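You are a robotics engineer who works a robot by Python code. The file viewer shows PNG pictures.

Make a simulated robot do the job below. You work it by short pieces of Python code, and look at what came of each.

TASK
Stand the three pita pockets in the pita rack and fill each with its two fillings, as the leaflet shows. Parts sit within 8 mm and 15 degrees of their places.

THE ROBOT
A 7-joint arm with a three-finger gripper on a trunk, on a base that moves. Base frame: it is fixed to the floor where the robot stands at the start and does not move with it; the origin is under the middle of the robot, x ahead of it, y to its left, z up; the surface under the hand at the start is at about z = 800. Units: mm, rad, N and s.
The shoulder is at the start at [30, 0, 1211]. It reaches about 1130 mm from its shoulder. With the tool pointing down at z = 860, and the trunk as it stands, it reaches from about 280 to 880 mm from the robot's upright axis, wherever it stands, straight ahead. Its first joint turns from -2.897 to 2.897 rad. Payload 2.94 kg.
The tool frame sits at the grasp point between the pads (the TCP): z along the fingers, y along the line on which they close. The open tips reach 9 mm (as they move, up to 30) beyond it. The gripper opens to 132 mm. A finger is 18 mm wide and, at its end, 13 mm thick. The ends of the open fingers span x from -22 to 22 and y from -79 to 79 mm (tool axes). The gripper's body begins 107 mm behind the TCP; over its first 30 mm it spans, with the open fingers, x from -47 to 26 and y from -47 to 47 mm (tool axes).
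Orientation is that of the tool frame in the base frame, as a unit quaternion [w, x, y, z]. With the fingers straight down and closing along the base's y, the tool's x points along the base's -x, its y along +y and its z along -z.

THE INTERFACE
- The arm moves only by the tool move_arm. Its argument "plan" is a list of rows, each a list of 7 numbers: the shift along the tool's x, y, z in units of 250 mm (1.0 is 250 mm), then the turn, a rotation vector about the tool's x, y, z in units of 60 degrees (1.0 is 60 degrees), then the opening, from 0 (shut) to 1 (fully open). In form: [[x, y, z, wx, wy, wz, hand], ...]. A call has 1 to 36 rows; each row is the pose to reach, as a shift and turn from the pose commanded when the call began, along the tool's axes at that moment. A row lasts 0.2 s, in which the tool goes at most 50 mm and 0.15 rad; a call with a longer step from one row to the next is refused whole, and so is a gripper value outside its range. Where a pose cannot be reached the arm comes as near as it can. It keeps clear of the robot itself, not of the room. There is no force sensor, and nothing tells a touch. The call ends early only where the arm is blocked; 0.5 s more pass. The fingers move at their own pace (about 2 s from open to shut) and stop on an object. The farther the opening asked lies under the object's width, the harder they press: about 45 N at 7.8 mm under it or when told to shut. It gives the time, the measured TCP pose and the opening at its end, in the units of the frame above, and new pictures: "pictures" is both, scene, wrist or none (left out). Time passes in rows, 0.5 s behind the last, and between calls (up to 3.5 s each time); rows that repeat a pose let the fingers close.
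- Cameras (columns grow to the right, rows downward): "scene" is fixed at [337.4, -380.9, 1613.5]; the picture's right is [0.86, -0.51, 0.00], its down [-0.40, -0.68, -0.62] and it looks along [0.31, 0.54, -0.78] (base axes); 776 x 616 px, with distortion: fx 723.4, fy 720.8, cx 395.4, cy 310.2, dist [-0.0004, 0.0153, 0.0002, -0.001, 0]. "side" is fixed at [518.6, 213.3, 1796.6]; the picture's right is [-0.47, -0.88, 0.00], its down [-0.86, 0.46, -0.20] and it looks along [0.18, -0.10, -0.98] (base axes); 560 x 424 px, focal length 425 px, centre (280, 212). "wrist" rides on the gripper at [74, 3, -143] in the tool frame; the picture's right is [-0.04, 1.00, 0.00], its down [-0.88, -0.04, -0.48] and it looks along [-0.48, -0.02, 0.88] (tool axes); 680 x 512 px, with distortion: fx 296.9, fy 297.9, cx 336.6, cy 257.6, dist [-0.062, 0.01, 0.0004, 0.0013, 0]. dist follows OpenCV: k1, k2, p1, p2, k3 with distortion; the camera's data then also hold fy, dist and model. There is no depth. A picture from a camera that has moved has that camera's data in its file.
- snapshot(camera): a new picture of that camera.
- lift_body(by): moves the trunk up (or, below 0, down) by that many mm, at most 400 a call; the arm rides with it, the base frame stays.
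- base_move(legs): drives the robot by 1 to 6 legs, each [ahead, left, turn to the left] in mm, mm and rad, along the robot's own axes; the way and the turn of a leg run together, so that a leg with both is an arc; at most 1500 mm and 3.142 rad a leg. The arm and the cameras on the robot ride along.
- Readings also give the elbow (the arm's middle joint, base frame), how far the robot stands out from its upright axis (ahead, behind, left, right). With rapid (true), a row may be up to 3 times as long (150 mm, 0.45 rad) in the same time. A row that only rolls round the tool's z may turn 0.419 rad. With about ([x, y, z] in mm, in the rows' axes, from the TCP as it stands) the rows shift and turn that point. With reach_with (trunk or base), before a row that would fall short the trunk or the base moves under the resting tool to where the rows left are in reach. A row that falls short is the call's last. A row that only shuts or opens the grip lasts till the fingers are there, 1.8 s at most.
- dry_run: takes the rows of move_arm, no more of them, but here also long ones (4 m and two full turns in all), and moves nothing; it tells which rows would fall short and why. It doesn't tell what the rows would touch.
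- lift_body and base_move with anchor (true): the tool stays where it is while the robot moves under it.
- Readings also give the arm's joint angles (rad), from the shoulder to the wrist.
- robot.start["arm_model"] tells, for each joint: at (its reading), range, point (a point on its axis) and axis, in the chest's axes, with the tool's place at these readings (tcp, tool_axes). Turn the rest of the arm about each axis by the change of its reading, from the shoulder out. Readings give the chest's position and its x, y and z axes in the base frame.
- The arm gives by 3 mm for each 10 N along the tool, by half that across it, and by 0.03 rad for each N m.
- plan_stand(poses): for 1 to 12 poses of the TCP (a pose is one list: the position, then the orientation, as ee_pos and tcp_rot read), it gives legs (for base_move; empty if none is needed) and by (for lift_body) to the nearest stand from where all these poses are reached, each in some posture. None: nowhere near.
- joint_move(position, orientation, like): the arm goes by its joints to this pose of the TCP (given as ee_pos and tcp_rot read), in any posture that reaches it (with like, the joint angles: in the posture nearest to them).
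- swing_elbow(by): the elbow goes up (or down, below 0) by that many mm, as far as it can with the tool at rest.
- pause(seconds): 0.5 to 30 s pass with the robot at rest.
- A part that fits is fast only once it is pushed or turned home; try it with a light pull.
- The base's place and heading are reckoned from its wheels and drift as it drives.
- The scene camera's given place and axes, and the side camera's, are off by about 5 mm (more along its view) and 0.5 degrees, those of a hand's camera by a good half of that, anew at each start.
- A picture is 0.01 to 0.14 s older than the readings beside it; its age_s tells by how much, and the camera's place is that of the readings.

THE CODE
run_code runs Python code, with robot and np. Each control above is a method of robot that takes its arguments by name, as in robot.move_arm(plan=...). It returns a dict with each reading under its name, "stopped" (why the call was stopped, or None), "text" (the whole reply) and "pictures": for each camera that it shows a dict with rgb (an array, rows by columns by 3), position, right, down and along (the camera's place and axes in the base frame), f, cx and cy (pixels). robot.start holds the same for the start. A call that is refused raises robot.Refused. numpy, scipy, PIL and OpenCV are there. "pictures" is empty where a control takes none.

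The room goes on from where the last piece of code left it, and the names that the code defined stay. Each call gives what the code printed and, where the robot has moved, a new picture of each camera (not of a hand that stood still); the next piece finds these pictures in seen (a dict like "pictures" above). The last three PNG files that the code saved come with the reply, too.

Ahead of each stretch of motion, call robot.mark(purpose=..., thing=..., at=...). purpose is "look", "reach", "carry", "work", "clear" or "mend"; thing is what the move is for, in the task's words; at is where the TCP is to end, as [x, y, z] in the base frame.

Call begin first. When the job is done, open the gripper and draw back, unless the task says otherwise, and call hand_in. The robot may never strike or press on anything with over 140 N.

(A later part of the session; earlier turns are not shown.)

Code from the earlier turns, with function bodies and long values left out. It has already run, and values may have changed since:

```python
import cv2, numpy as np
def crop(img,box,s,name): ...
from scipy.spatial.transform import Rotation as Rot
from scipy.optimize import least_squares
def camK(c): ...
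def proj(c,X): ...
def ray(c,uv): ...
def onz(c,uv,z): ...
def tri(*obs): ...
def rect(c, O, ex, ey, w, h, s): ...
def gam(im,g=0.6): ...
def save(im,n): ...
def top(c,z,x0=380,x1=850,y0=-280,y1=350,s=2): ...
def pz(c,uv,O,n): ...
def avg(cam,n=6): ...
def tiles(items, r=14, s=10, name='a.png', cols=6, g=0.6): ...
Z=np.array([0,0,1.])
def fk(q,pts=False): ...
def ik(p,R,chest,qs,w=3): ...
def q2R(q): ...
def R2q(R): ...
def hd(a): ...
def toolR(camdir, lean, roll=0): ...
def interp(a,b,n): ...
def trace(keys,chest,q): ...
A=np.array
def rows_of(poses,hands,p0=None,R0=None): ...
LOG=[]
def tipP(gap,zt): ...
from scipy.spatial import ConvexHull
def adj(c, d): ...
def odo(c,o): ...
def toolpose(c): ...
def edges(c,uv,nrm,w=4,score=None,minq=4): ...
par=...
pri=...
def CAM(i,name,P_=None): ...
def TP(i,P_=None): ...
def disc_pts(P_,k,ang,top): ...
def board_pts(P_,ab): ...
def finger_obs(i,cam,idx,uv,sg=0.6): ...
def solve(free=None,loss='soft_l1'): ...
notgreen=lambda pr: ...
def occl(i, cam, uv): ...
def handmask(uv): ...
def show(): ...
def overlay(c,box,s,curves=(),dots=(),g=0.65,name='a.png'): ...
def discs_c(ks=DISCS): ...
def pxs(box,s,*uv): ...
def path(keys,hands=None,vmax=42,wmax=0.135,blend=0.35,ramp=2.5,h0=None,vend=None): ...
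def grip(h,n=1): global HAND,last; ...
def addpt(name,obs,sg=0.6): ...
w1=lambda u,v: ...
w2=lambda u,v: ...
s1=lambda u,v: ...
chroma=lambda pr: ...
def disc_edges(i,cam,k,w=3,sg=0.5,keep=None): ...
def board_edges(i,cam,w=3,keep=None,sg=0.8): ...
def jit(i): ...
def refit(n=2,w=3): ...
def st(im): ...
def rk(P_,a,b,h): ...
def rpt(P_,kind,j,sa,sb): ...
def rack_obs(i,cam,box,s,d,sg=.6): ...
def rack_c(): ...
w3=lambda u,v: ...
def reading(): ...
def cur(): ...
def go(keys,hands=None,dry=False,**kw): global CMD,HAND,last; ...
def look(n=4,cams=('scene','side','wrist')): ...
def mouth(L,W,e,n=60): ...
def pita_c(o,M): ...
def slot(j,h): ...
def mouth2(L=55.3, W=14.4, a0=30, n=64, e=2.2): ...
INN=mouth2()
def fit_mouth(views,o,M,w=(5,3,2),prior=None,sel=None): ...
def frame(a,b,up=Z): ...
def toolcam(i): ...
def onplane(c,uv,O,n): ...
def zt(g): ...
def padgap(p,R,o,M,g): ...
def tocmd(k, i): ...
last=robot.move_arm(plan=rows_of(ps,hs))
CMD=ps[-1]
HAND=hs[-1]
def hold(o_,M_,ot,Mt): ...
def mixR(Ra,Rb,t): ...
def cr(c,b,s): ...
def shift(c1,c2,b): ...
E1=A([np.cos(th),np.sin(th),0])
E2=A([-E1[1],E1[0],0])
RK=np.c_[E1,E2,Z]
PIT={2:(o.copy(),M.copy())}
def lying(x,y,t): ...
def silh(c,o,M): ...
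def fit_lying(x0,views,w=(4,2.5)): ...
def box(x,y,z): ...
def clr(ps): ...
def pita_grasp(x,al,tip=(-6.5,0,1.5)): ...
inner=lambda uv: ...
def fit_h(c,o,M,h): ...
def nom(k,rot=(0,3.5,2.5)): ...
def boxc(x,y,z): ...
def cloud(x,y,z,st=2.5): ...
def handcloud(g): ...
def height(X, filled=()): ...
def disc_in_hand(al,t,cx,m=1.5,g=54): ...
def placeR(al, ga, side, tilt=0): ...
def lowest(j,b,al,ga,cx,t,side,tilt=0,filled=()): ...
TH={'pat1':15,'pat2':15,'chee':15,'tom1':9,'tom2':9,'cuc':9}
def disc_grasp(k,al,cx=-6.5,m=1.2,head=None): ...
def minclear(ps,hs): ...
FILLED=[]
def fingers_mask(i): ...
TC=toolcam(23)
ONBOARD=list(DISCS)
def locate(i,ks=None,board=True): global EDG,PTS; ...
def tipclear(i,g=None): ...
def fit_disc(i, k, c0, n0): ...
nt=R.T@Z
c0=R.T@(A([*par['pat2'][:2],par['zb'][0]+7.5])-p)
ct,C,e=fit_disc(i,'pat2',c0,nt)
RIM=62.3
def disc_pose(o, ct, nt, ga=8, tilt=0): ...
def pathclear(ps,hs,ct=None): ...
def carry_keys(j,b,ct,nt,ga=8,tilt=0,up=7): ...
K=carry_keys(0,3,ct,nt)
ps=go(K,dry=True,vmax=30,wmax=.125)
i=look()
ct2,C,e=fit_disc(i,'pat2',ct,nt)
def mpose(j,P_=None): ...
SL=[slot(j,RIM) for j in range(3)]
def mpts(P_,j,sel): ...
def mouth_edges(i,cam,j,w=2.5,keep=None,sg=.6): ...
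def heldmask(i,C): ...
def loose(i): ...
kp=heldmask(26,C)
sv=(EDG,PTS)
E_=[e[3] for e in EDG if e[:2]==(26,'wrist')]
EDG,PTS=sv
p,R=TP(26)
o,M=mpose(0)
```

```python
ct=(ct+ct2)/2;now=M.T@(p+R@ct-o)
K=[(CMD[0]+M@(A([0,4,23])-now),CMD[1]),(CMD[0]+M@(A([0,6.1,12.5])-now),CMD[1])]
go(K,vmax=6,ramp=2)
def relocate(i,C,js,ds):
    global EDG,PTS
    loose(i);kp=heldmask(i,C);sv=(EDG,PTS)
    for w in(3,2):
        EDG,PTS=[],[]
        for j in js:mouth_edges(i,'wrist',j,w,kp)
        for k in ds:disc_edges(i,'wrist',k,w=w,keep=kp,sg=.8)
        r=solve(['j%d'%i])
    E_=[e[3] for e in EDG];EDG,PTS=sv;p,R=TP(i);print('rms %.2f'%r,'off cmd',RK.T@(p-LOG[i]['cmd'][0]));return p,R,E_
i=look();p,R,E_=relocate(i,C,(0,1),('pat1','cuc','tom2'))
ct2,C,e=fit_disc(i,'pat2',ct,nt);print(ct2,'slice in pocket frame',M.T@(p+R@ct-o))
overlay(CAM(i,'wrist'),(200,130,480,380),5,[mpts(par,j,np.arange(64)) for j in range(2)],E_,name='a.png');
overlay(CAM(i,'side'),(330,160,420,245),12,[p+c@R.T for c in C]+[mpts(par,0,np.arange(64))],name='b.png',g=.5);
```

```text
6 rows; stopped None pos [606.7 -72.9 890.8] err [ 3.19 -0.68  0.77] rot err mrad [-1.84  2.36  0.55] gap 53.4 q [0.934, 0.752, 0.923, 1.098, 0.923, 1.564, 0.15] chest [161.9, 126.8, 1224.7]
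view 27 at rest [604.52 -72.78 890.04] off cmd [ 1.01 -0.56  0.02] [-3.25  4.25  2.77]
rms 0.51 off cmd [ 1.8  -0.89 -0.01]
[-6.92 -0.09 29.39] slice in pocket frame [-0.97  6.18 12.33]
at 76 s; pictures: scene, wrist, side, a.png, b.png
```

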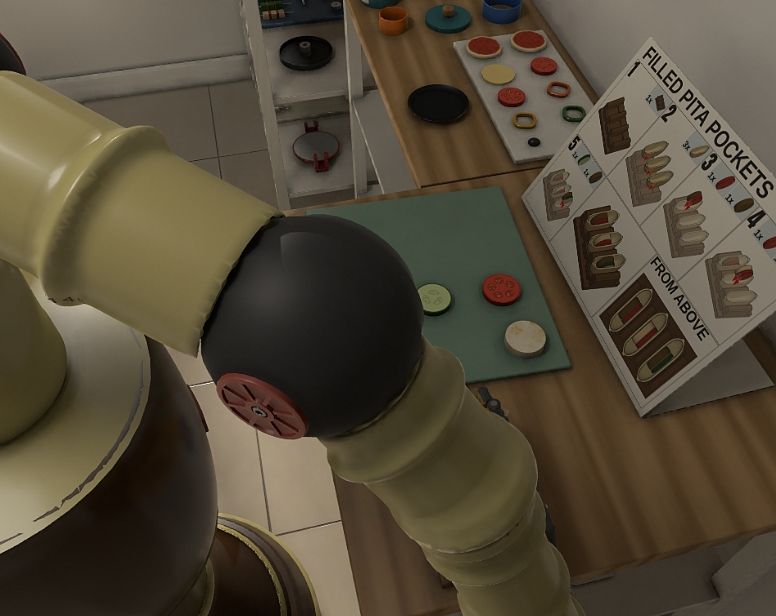

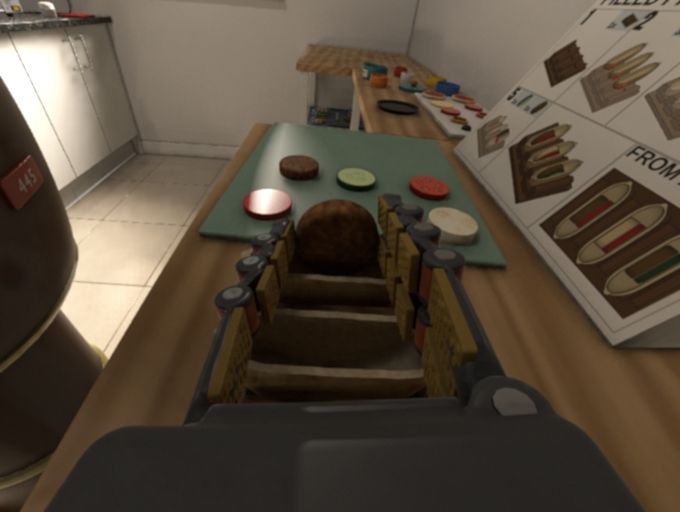

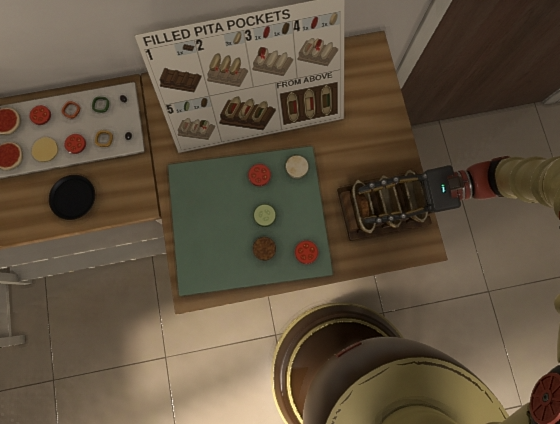

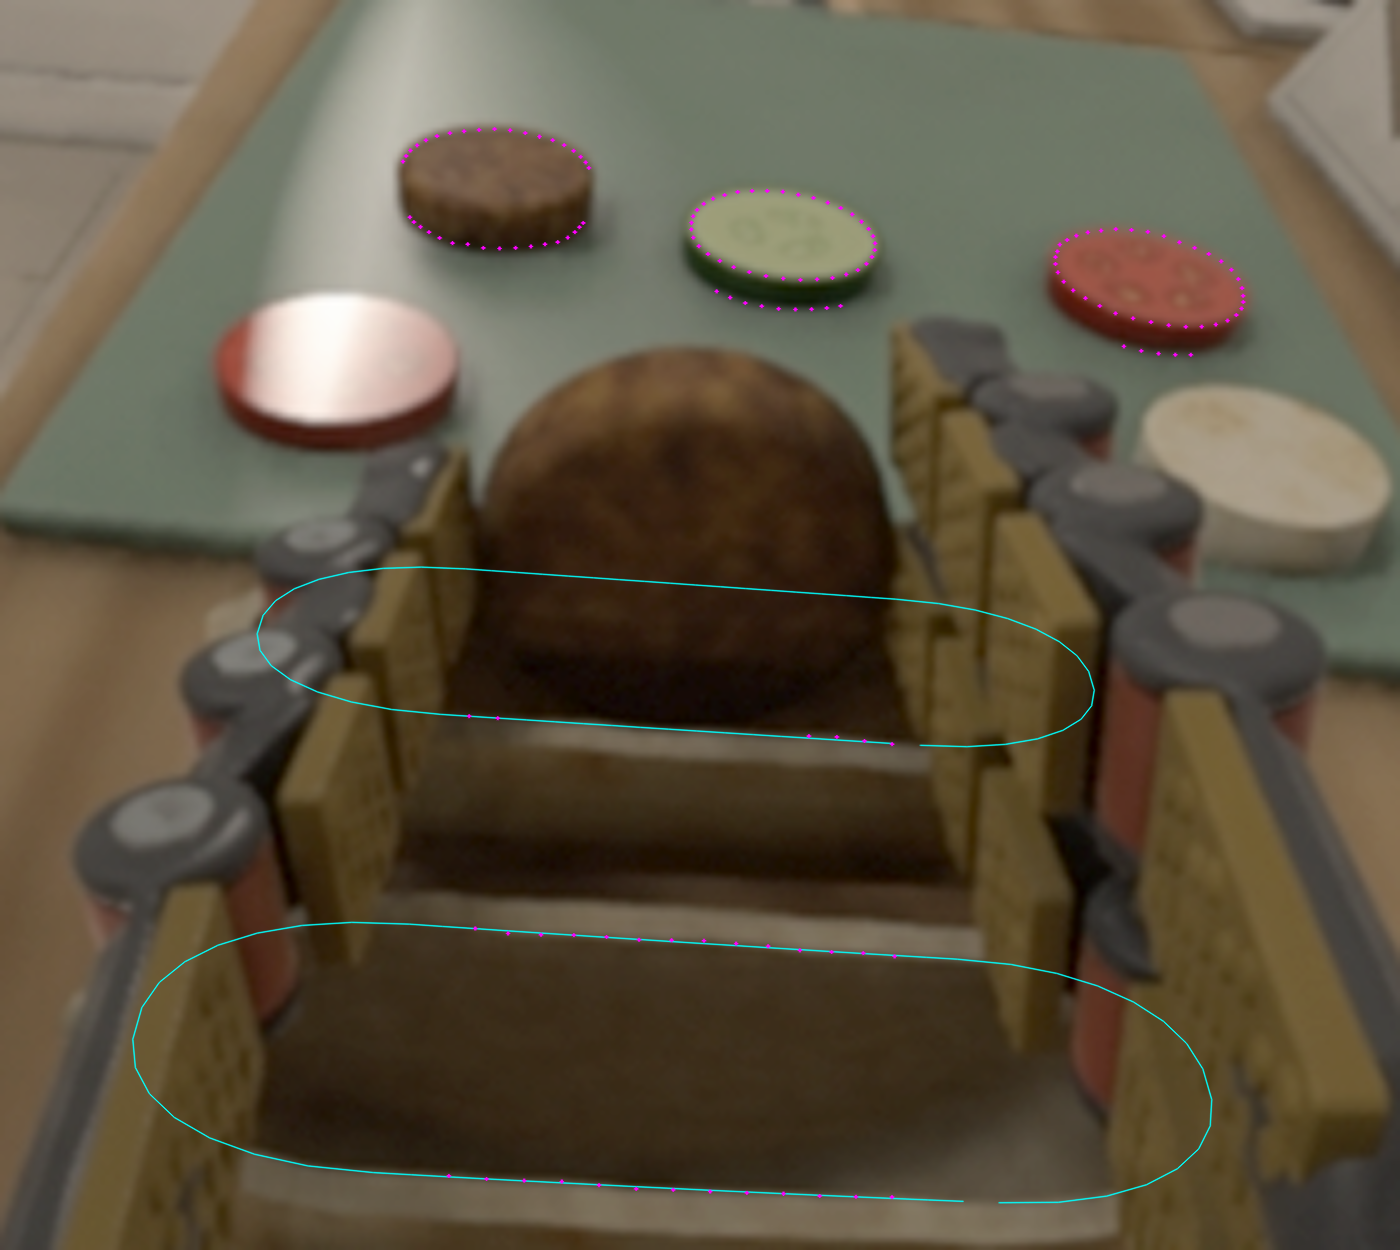

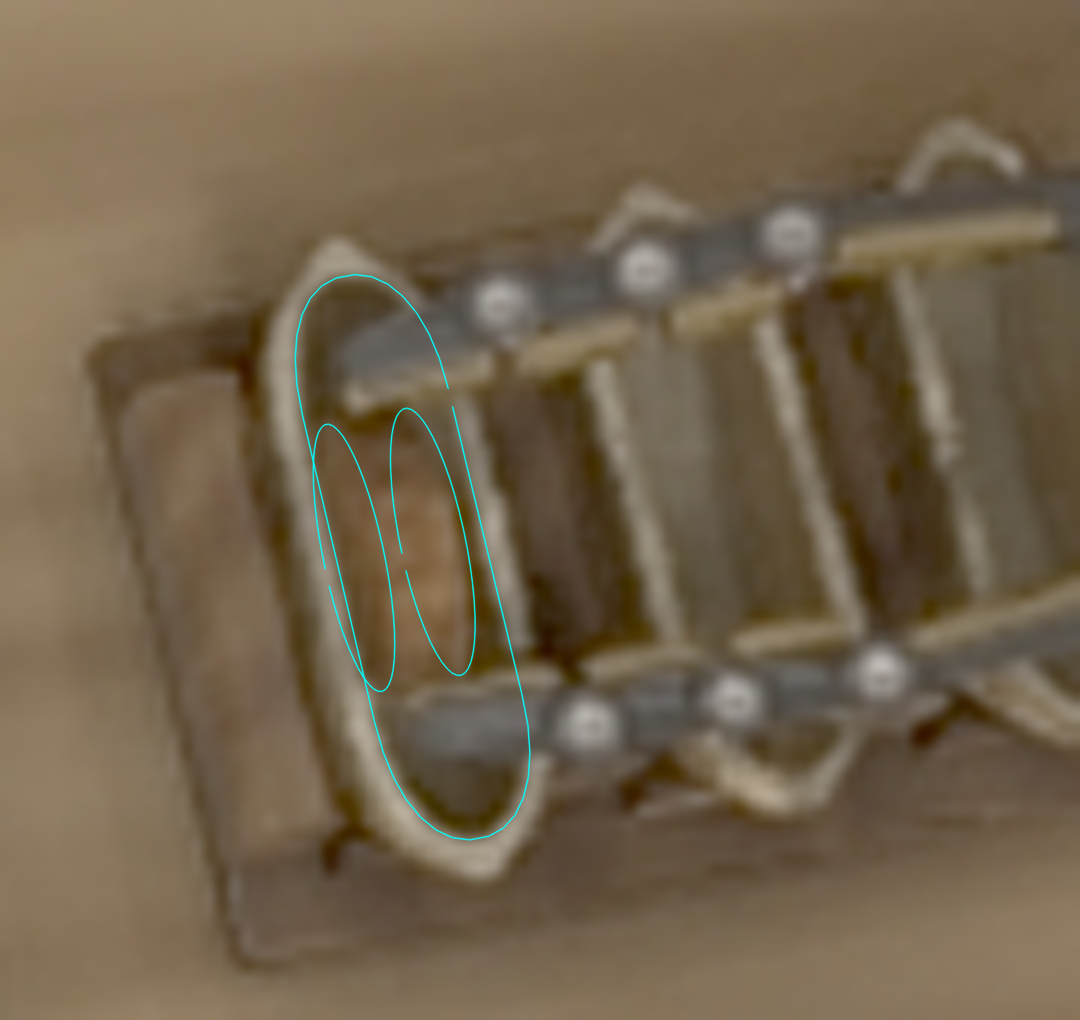

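```python
robot.mark(purpose='clear',thing='patty',at=(CMD[0]+Z*35).tolist())
grip(63/132)
i=look();p,R,E_=relocate(i,None,(1,),('pat1','cuc','tom2'))
an=np.linspace(0,2*np.pi,50)
def indisc(j,k,a,b,u,lean=0,r=None):
    o,M=mpose(j);M=M@Rot.from_rotvec([np.radians(lean),0,0]).as_matrix() ;o=o+mpose(j)[1]@A([a,b,u]);r=r or par[k][2]
    return [o+np.c_[r*np.cos(an),s*TH[k]/2+0*an,r*np.sin(an)]@M.T for s in(1,-1)]
D=indisc(0,'pat2',0,6,-18)
im=overlay(CAM(i,'wrist'),(230,190,450,350),6,D+[mpts(par,0,np.arange(64))],name=None,g=.5);im2=overlay(CAM(i,'wrist'),(230,190,450,350),6,[],name=None,g=.45);save(np.vstack([im,im2]),'a.png')
im=overlay(CAM(i,'side'),(335,168,400,240),12,D+[mpts(par,0,np.arange(64))],name=None,g=.5);im2=overlay(CAM(i,'side'),(335,168,400,240),12,[],name=None,g=.5);save(np.hstack([im,im2]),'b.png')
```

```text
gap 62.9 None [603.51 -72.22 890.03]
view 28 at rest [604.83 -74.38 890.5 ] off cmd [ 1.32 -2.16  0.47] [-1.74  4.59  1.52]
rms 0.49 off cmd [ 2.04 -1.38  0.39]
at 77 s; pictures: scene, wrist, side, a.png, b.png
```

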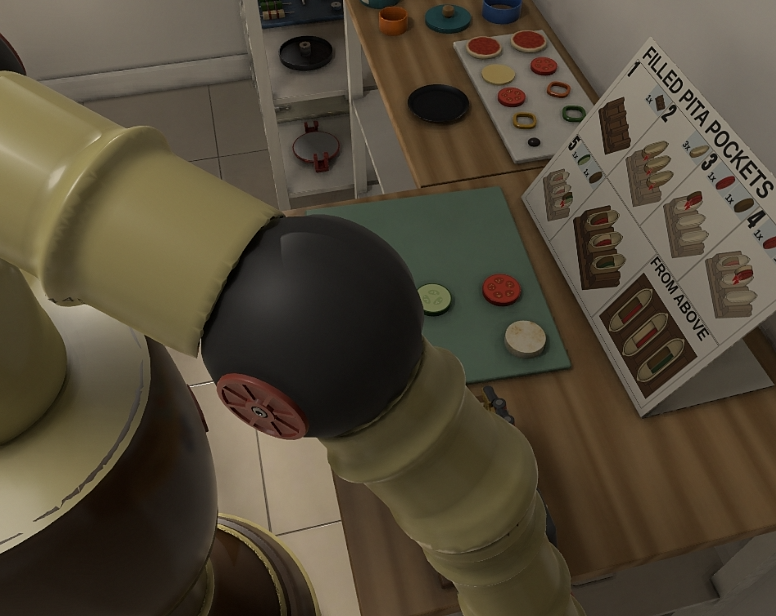

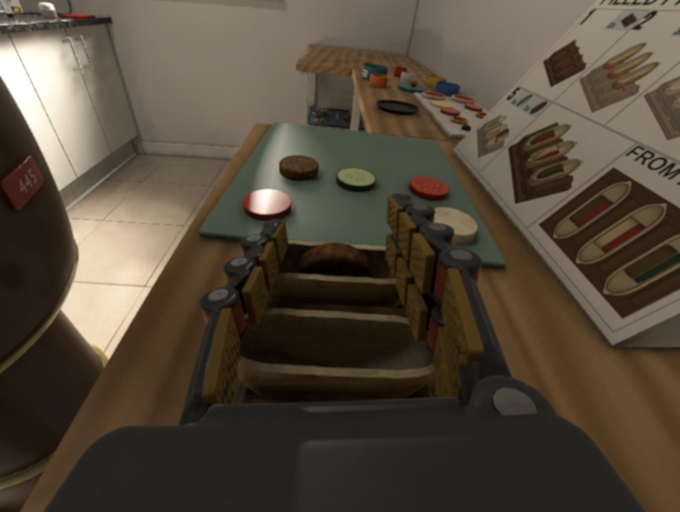

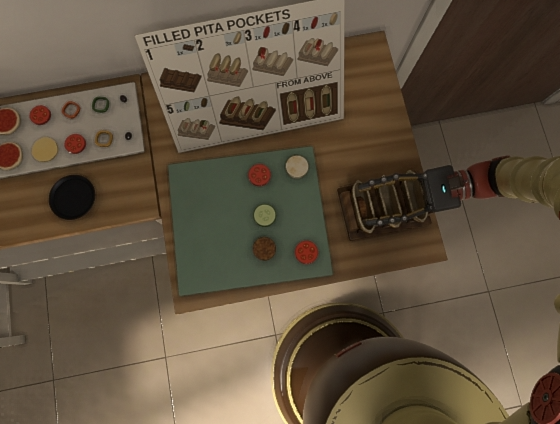

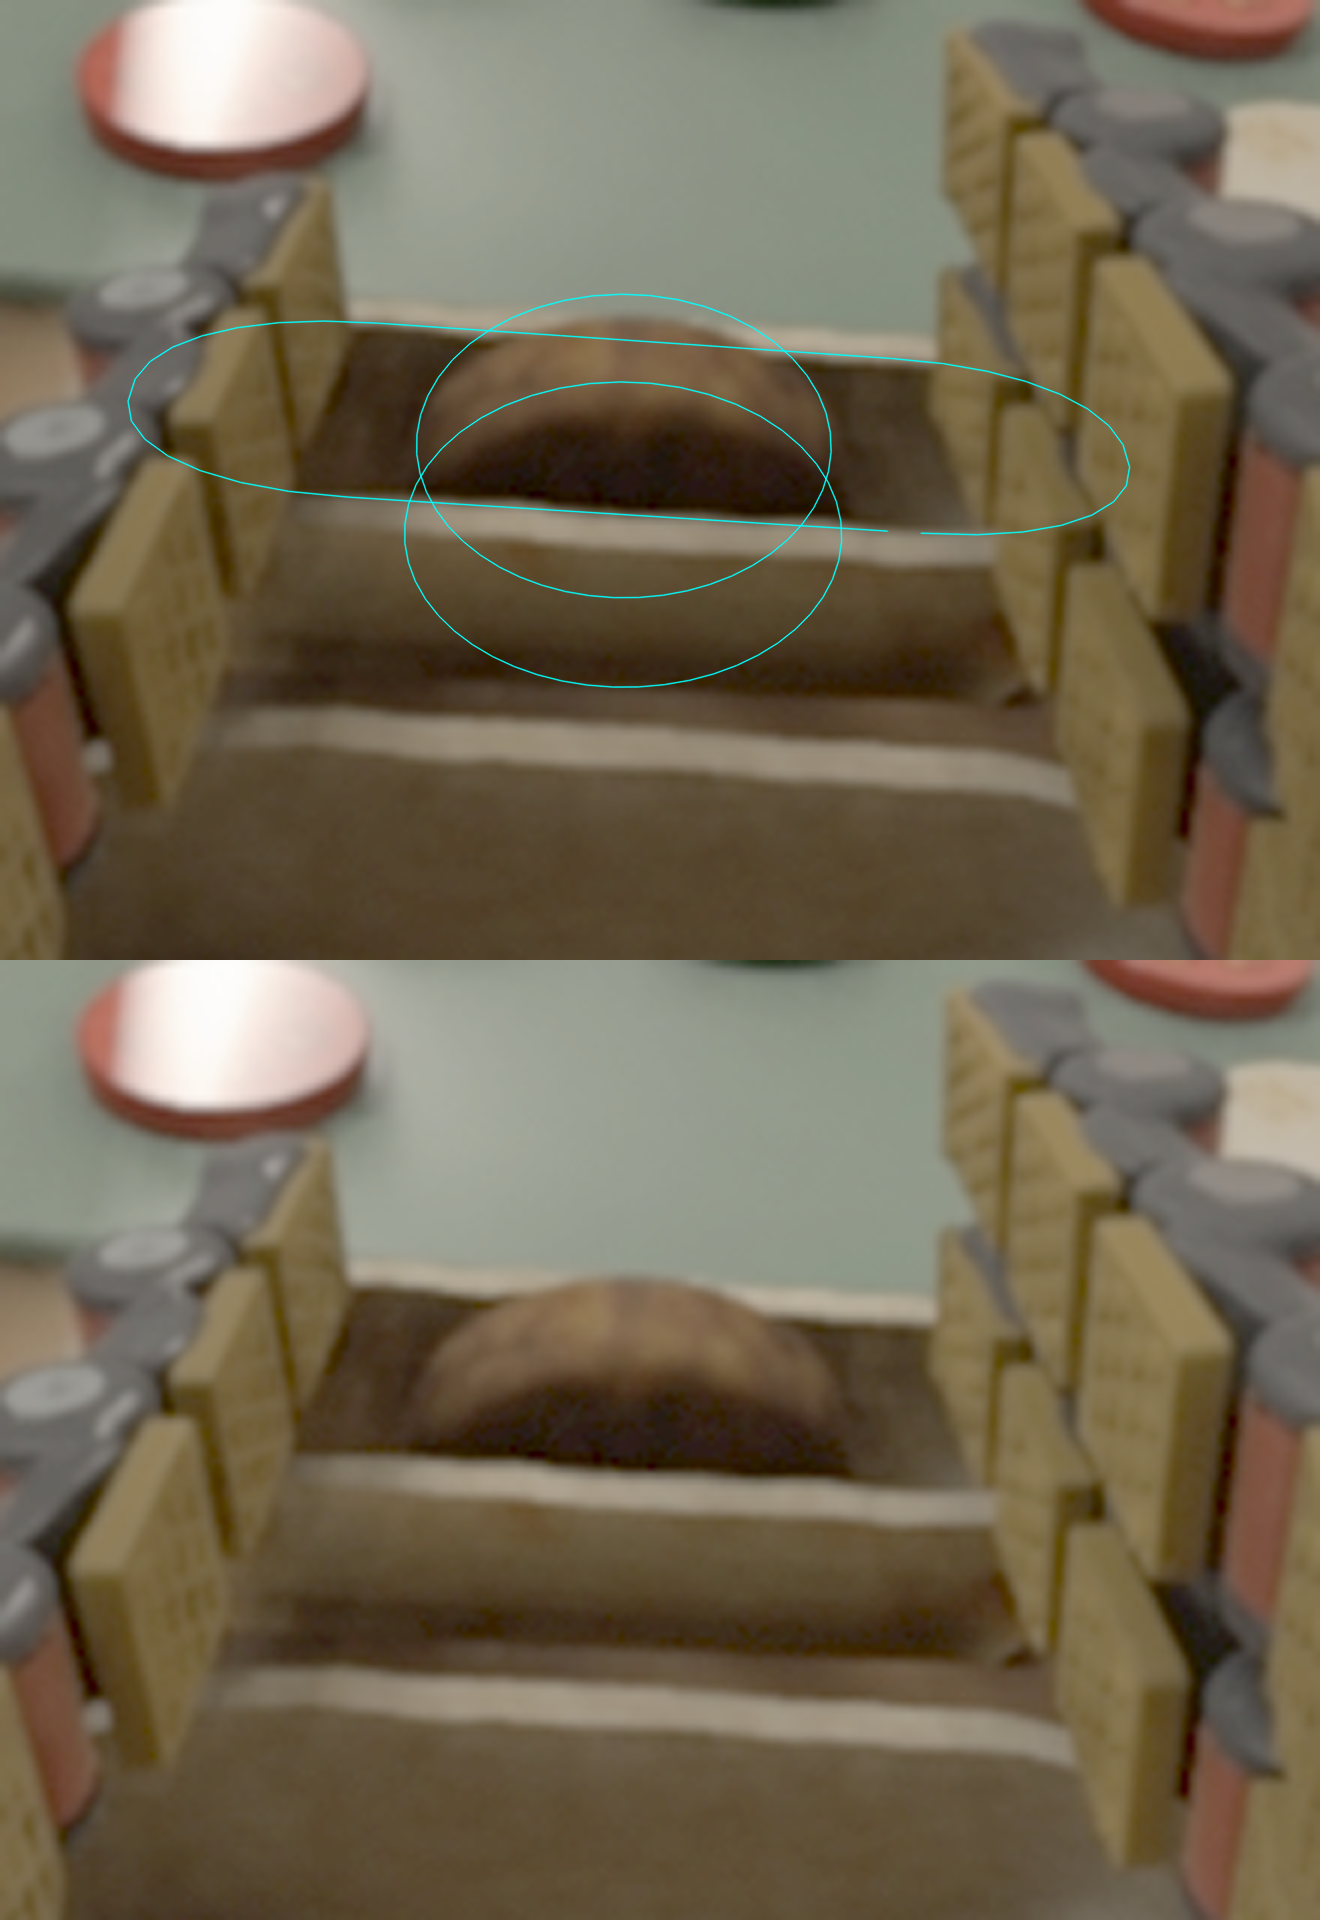

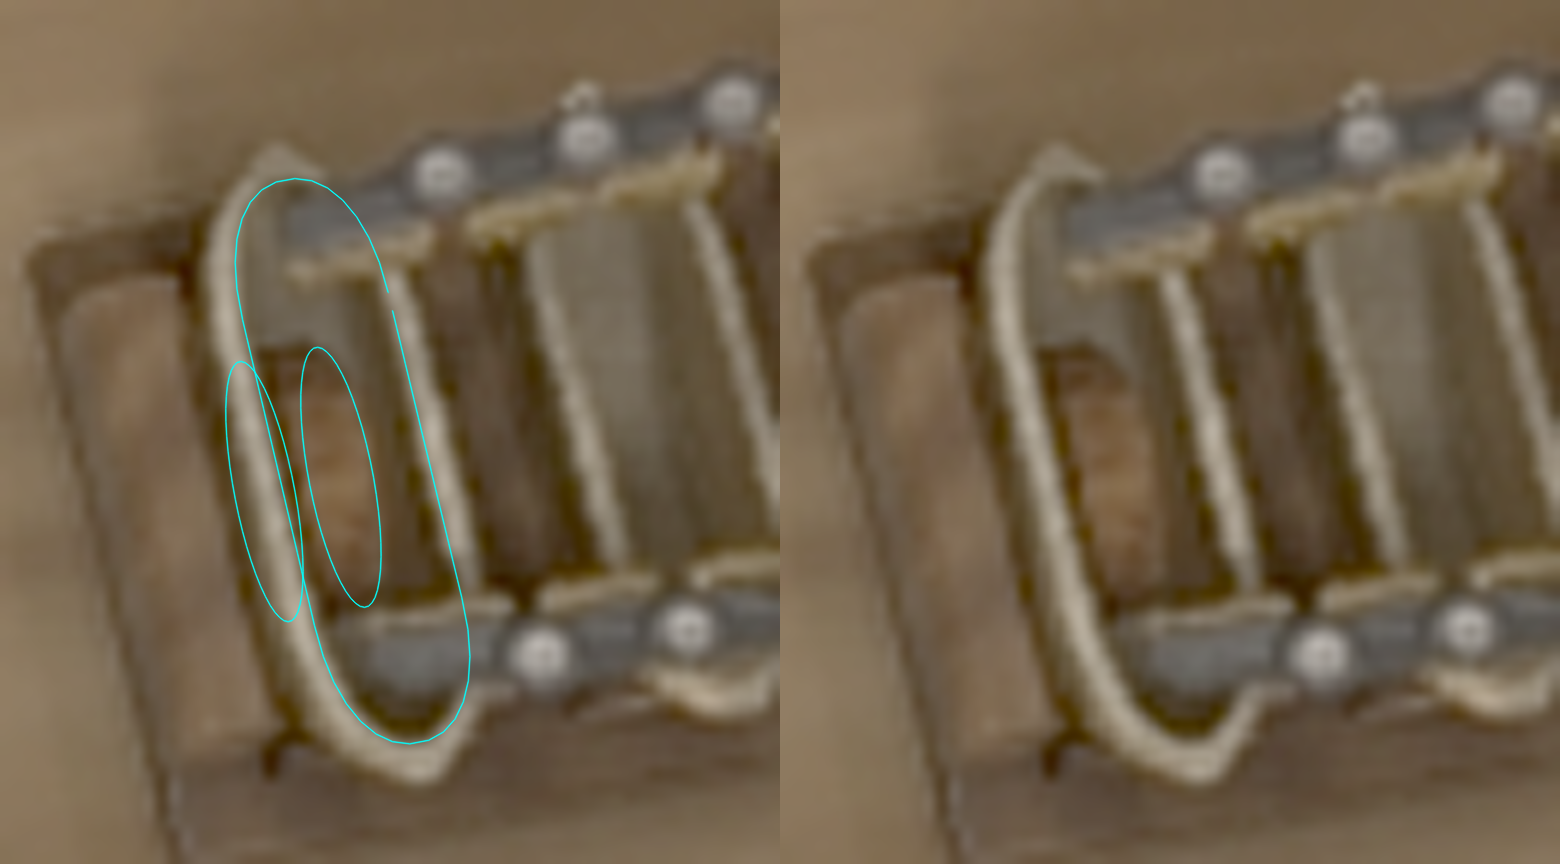

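```python
FILLED=[0]
def back_keys(pre):
    f0=CMD[0]+CMD[1]@A([0,0,28]);f1=pre[0]+pre[1]@A([0,0,28])
    def kk(c,s):R=mixR(CMD[1],pre[1],s);return c-R@A([0,0,28]),R
    mid=f0*.45+f1*.55;mid[2]=f0[2]+28
    return [kk(f0+Z*30+(f1-f0)*A([.04,.04,0]),.08),kk(mid,.6),pre]
gd=disc_grasp('tom1',7.5,m=1.5);pre=nom((gd[0]+Z*28,gd[1]),(-2,1,2))
K=back_keys(pre);Hs=[63/132,67/132,67/132]
ps,hs=path(K,Hs,vmax=32,wmax=.135);hs=[63/132 if h<65/132 else 67/132 for h in hs];print(minclear(ps,hs));print(robot.dry_run(plan=rows_of(ps,hs))['text'])
def run(ps,hs):
    global last,CMD,HAND
    last=robot.move_arm(plan=rows_of(ps,hs));CMD=ps[-1];HAND=hs[-1];print(len(ps),'rows',last['stopped'],'err',reading()[0]-CMD[0],'gap',last['finger_gap'],'q',last['joint angles'])
robot.mark(purpose='reach',thing='tomato slice',at=gd[0].tolist())
run(ps,hs)
i=look();locate(i)
D=indisc(0,'pat2',0,6,-21)
im=overlay(CAM(i,'scene'),(395,385,525,465),10,D+[mpts(par,0,np.arange(64))],name=None,g=.5);im2=overlay(CAM(i,'scene'),(395,385,525,465),10,[],name=None,g=.5);save(np.vstack([im,im2]),'a.png')
```

```text
[10, 26, 33, 38, 45, 55, 71, 71, 65, 54, 41, 27, 17, 13]
every row is in reach
14 rows None err [ 1.65 -0.27 -1.21] gap 66.7 q [-0.038, 0.244, 0.763, 1.881, -0.398, 0.318, 2.278]
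view 29 at rest [589.24 116.29 869.11] off cmd [0.89 1.52 0.  ] [-0.18  3.8   2.96]
located 29 rms 0.51 [589.67 115.17 869.49] off cmd [1.32 0.39 0.39] [0.15 3.73 5.23]
at 81 s; pictures: scene, wrist, side, a.png
```

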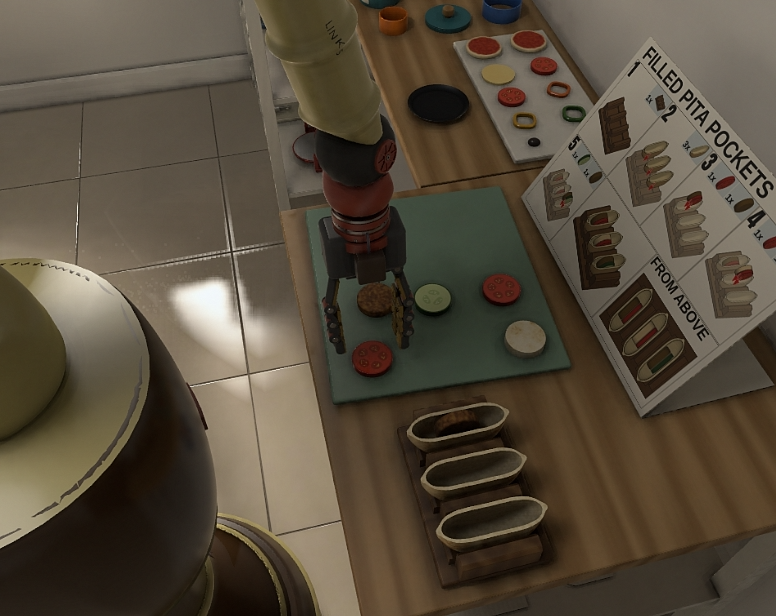

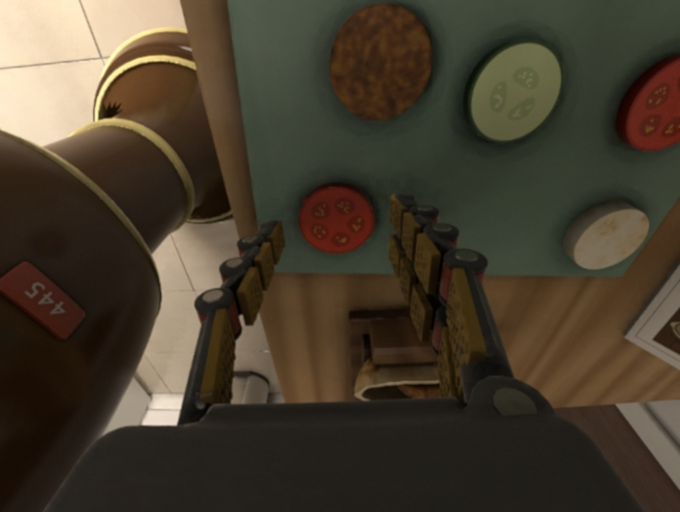

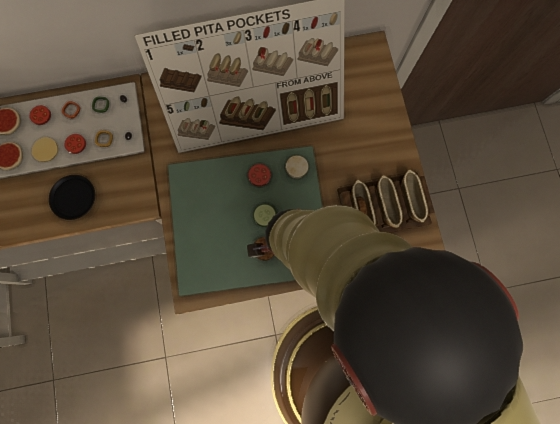

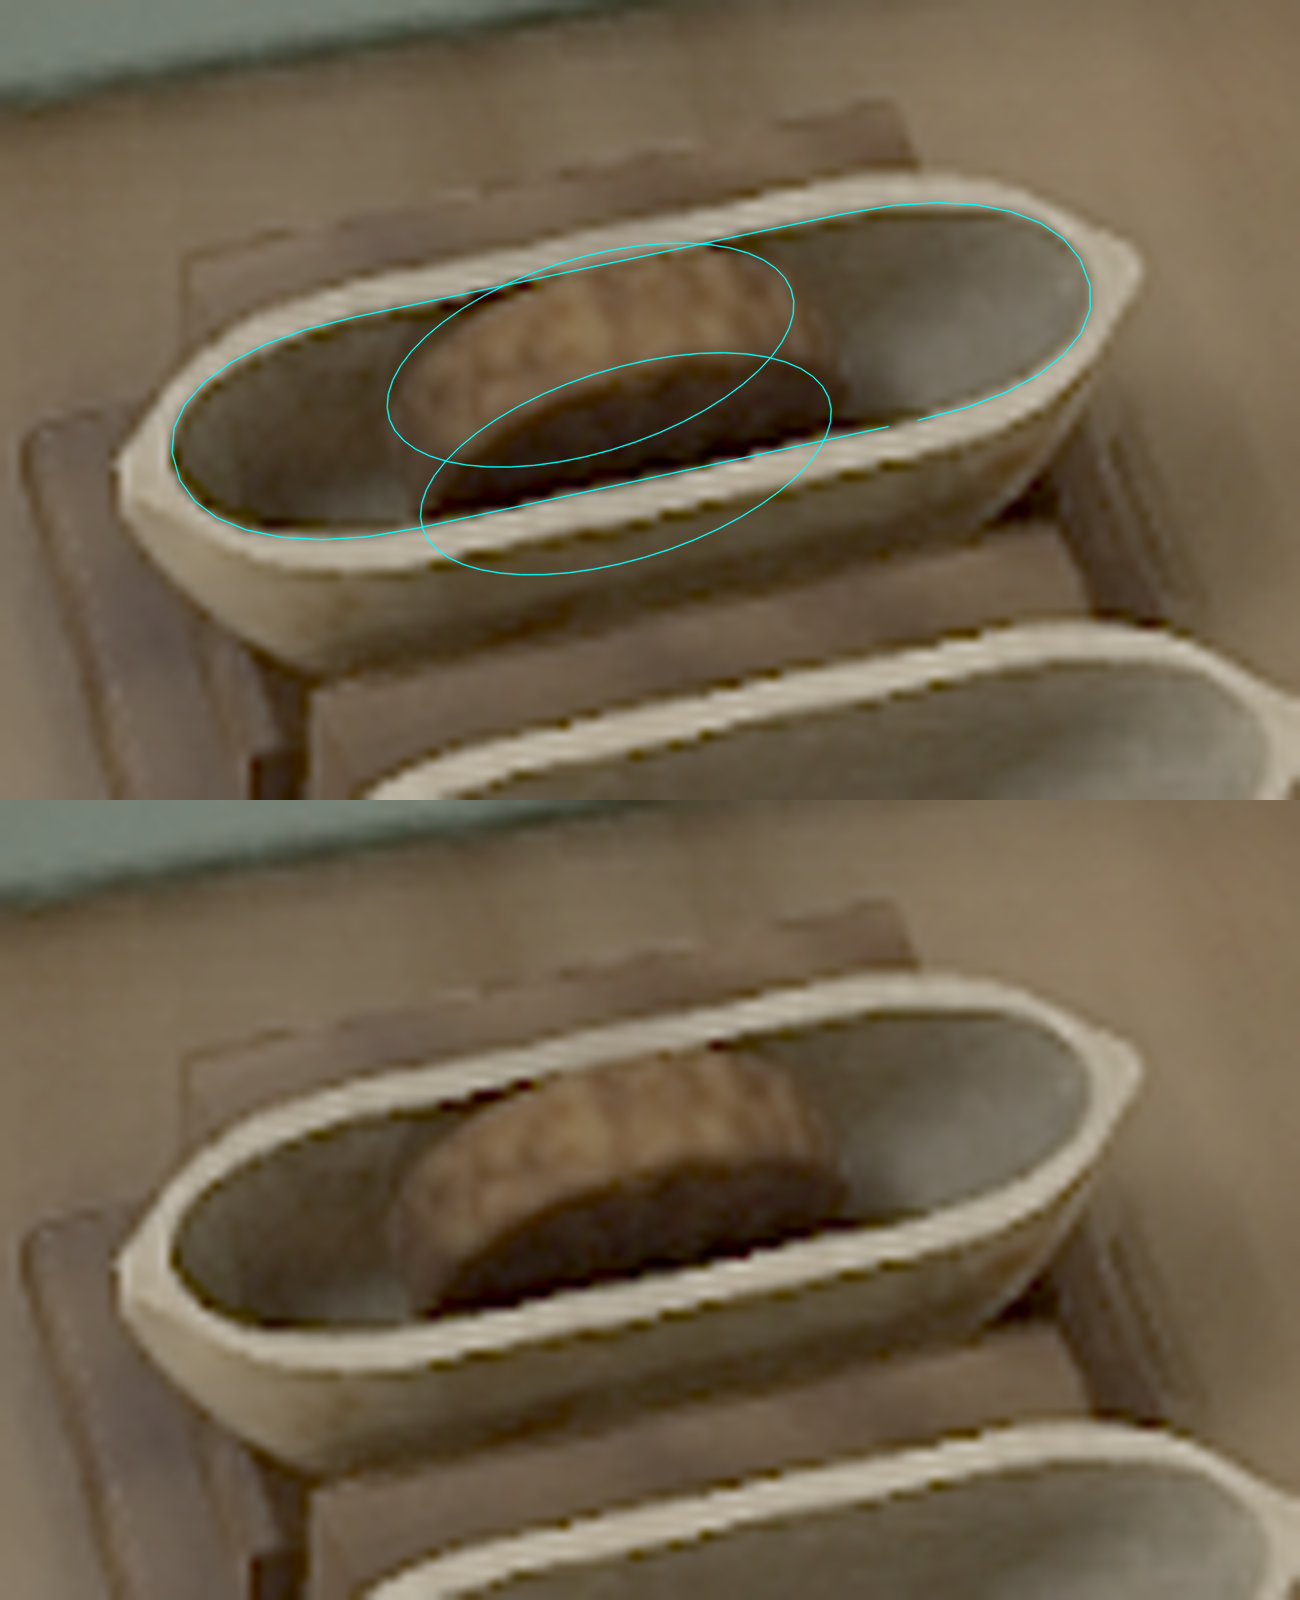

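```python
def take(k,gd,iv):
    global ct,nt,C
    q=tocmd(gd,iv);go([(q[0]-Z*.3,q[1])],vmax=9,ramp=2)
    i=look();p,R=locate(i);d=R.T@(A([*par[k][:2],par['zb'][0]+TH[k]/2])-p);tc=tipclear(i,54);print('tip clear at grip',tc,'slice in tool',d)
    if not(-8.6<d[0]<-4.3 and abs(d[1])<3 and tc<3.2):print('NOT gripped');return
    grip(40/132)
    i=look();p,R=locate(i,[x for x in ONBOARD if x!=k]) if len(ONBOARD)>1 else TP(i)
    nt=R.T@Z;c0=R.T@(A([*par[k][:2],par['zb'][0]+TH[k]/2])-p);c0[1]=0;ct,C,e=fit_disc(i,k,c0,nt);print(c0,ct,nt)
    overlay(toolcam(i),(220,130,460,330),5,C,[e],name='a.png');ONBOARD.remove(k)
take('tom1',gd,29)
```

```text
6 rows; stopped None pos [589.3 114.5 841.1] err [ 1.08 -0.08  0.48] rot err mrad [-3.63  2.14 -2.29] gap 66.7 q [-0.042, 0.274, 0.829, 1.824, -0.473, 0.281, 2.367] chest [162.4, 131.2, 1224.9]
view 30 at rest [588.09 114.52 840.57] off cmd [-0.13 -0.05 -0.05] [-3.94  1.29 -1.21]
located 30 rms 0.63 [589.23 114.66 841.27] off cmd [1.01 0.08 0.65] [-2.53 -0.04  0.62]
tip clear at grip 2.05015627351645 slice in tool [-6.07  0.14 28.95]
gap 53.6 None [588.22 114.58 840.62]
view 31 at rest [588.8  115.87 843.25] off cmd [0.58 1.3  2.63] [-5.58 -1.06 -3.52]
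located 31 rms 0.44 [590.17 115.33 842.76] off cmd [1.94 0.75 2.14] [-4.04 -0.85 -2.38]
[-6.74  0.   30.56] [-6.16 -0.35 30.04] [-0.13  0.01 -0.99]
at 84 s; pictures: scene, wrist, side, a.png
```

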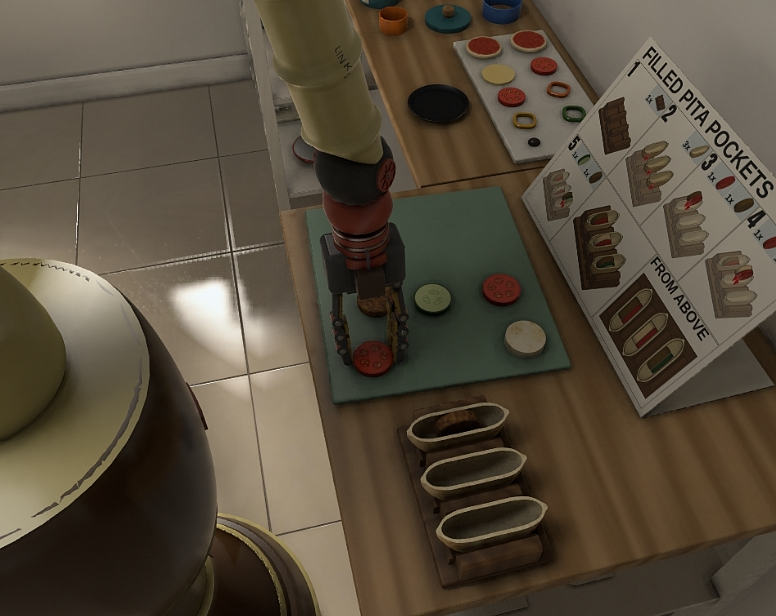

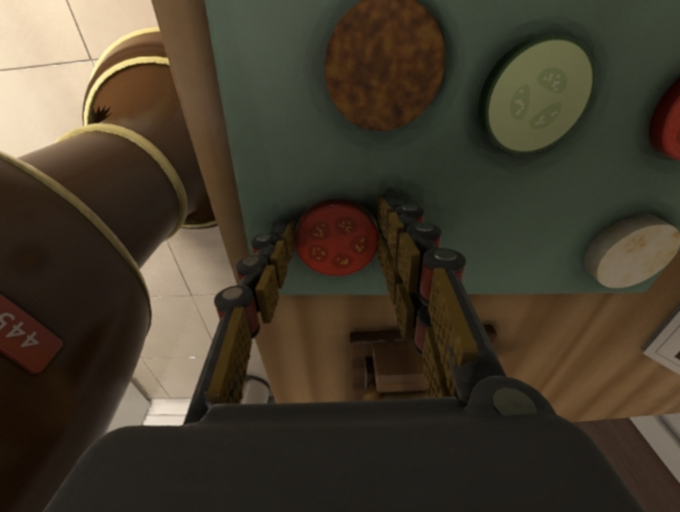

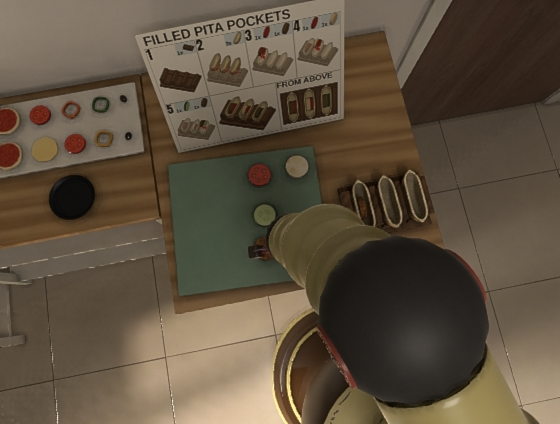

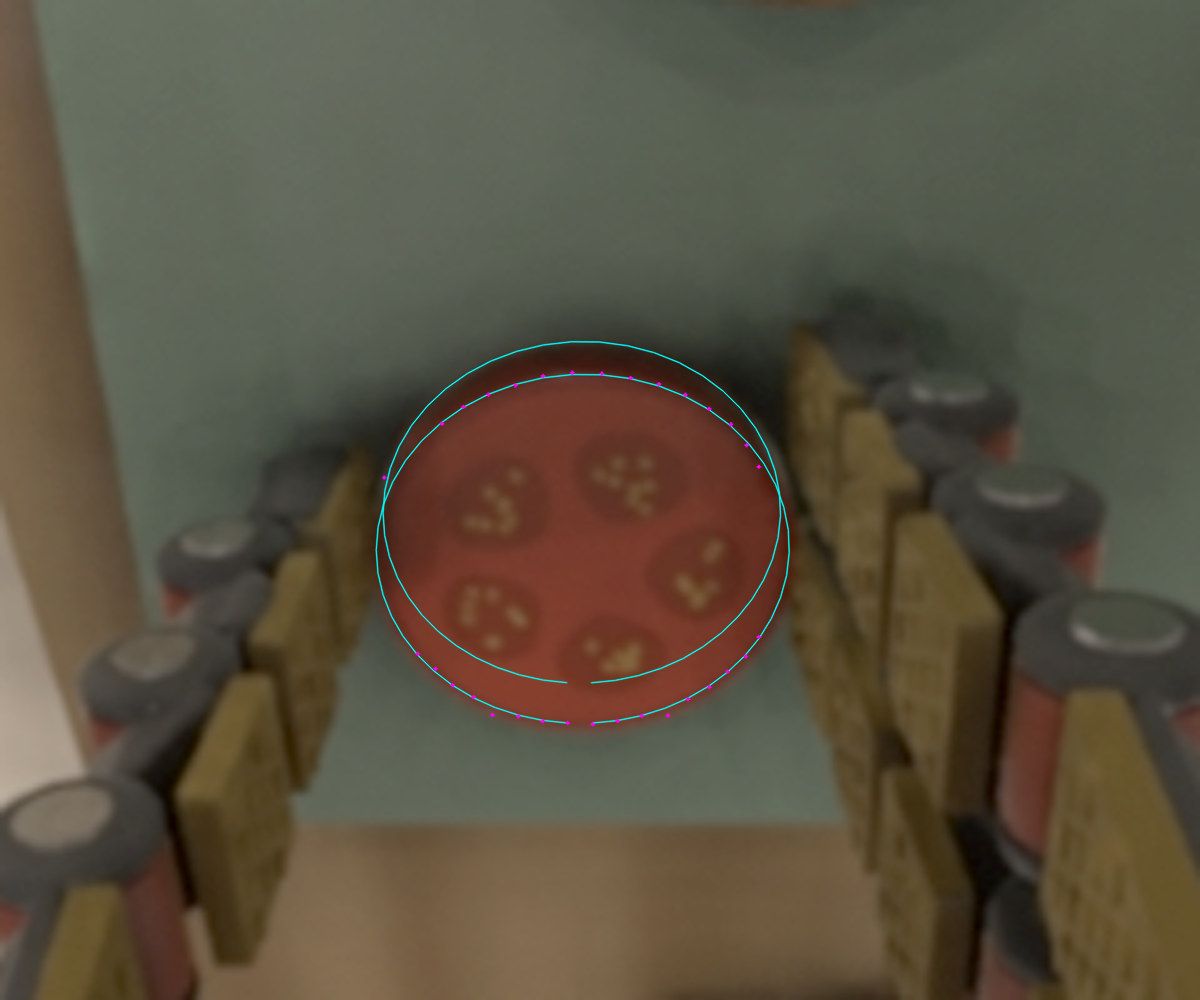

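```python
def carry_keys(j,b,ct,nt,ga=8,tilt=0,up=8,c0=None):
    o,M=mpose(j);tgt=disc_pose(o+Z*(27+up)+E2*b,ct,nt,ga,tilt);tgt=(tgt[0]-RK@A([2,-1,.2]),Rot.from_rotvec(A([2,-4.5,8])/1000*A([1,1,-1])).as_matrix()@tgt[1]);c0=CMD[0]+CMD[1]@ct;c1=tgt[0]+tgt[1]@ct
    def kk(c,s):R=mixR(CMD[1],tgt[1],s);return c-R@ct,R
    mid=c0*.3+c1*.7;mid[2]=c1[2]+26
    return [kk(c0+Z*48+(c1-c0)*A([.04,.04,0]),.07),kk(mid,.68),kk(c1+Z*11+E2*3,.97),tgt]
K=carry_keys(0,-8.2,ct,nt,8,1.0,9)
robot.mark(purpose='carry',thing='tomato slice',at=(K[-1][0]-Z*22).tolist())
go(K[:1],vmax=22,ramp=2)
i=look();ct2,C,e=fit_disc(i,'tom1',ct,nt);print(ct,ct2)
b=(300,205,375,272);print('shift in the grip',shift(LOG[31]['wrist'],LOG[i]['wrist'],(312,215,362,266)))
overlay(toolcam(i),(220,130,460,330),5,C,[e],name='a.png');
```

```text
5 rows; stopped None pos [588.5 105.3 888.9] err [ 0.5   0.33 -0.63] rot err mrad [0.45 0.41 0.06] gap 53.6 q [0.051, 0.234, 0.665, 1.988, -0.098, 0.244, 1.901] chest [162.1, 131.0, 1224.9]
view 32 at rest [588.82 106.45 890.32] off cmd [0.82 1.48 0.78] [-0.87 -1.18  0.89]
[-6.16 -0.35 30.04] [-9.52  0.07 36.04]
shift in the grip (array([-0.01,  0.17], dtype=float32), 0.8679729061010603)
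at 85 s; pictures: scene, wrist, side, a.png
```

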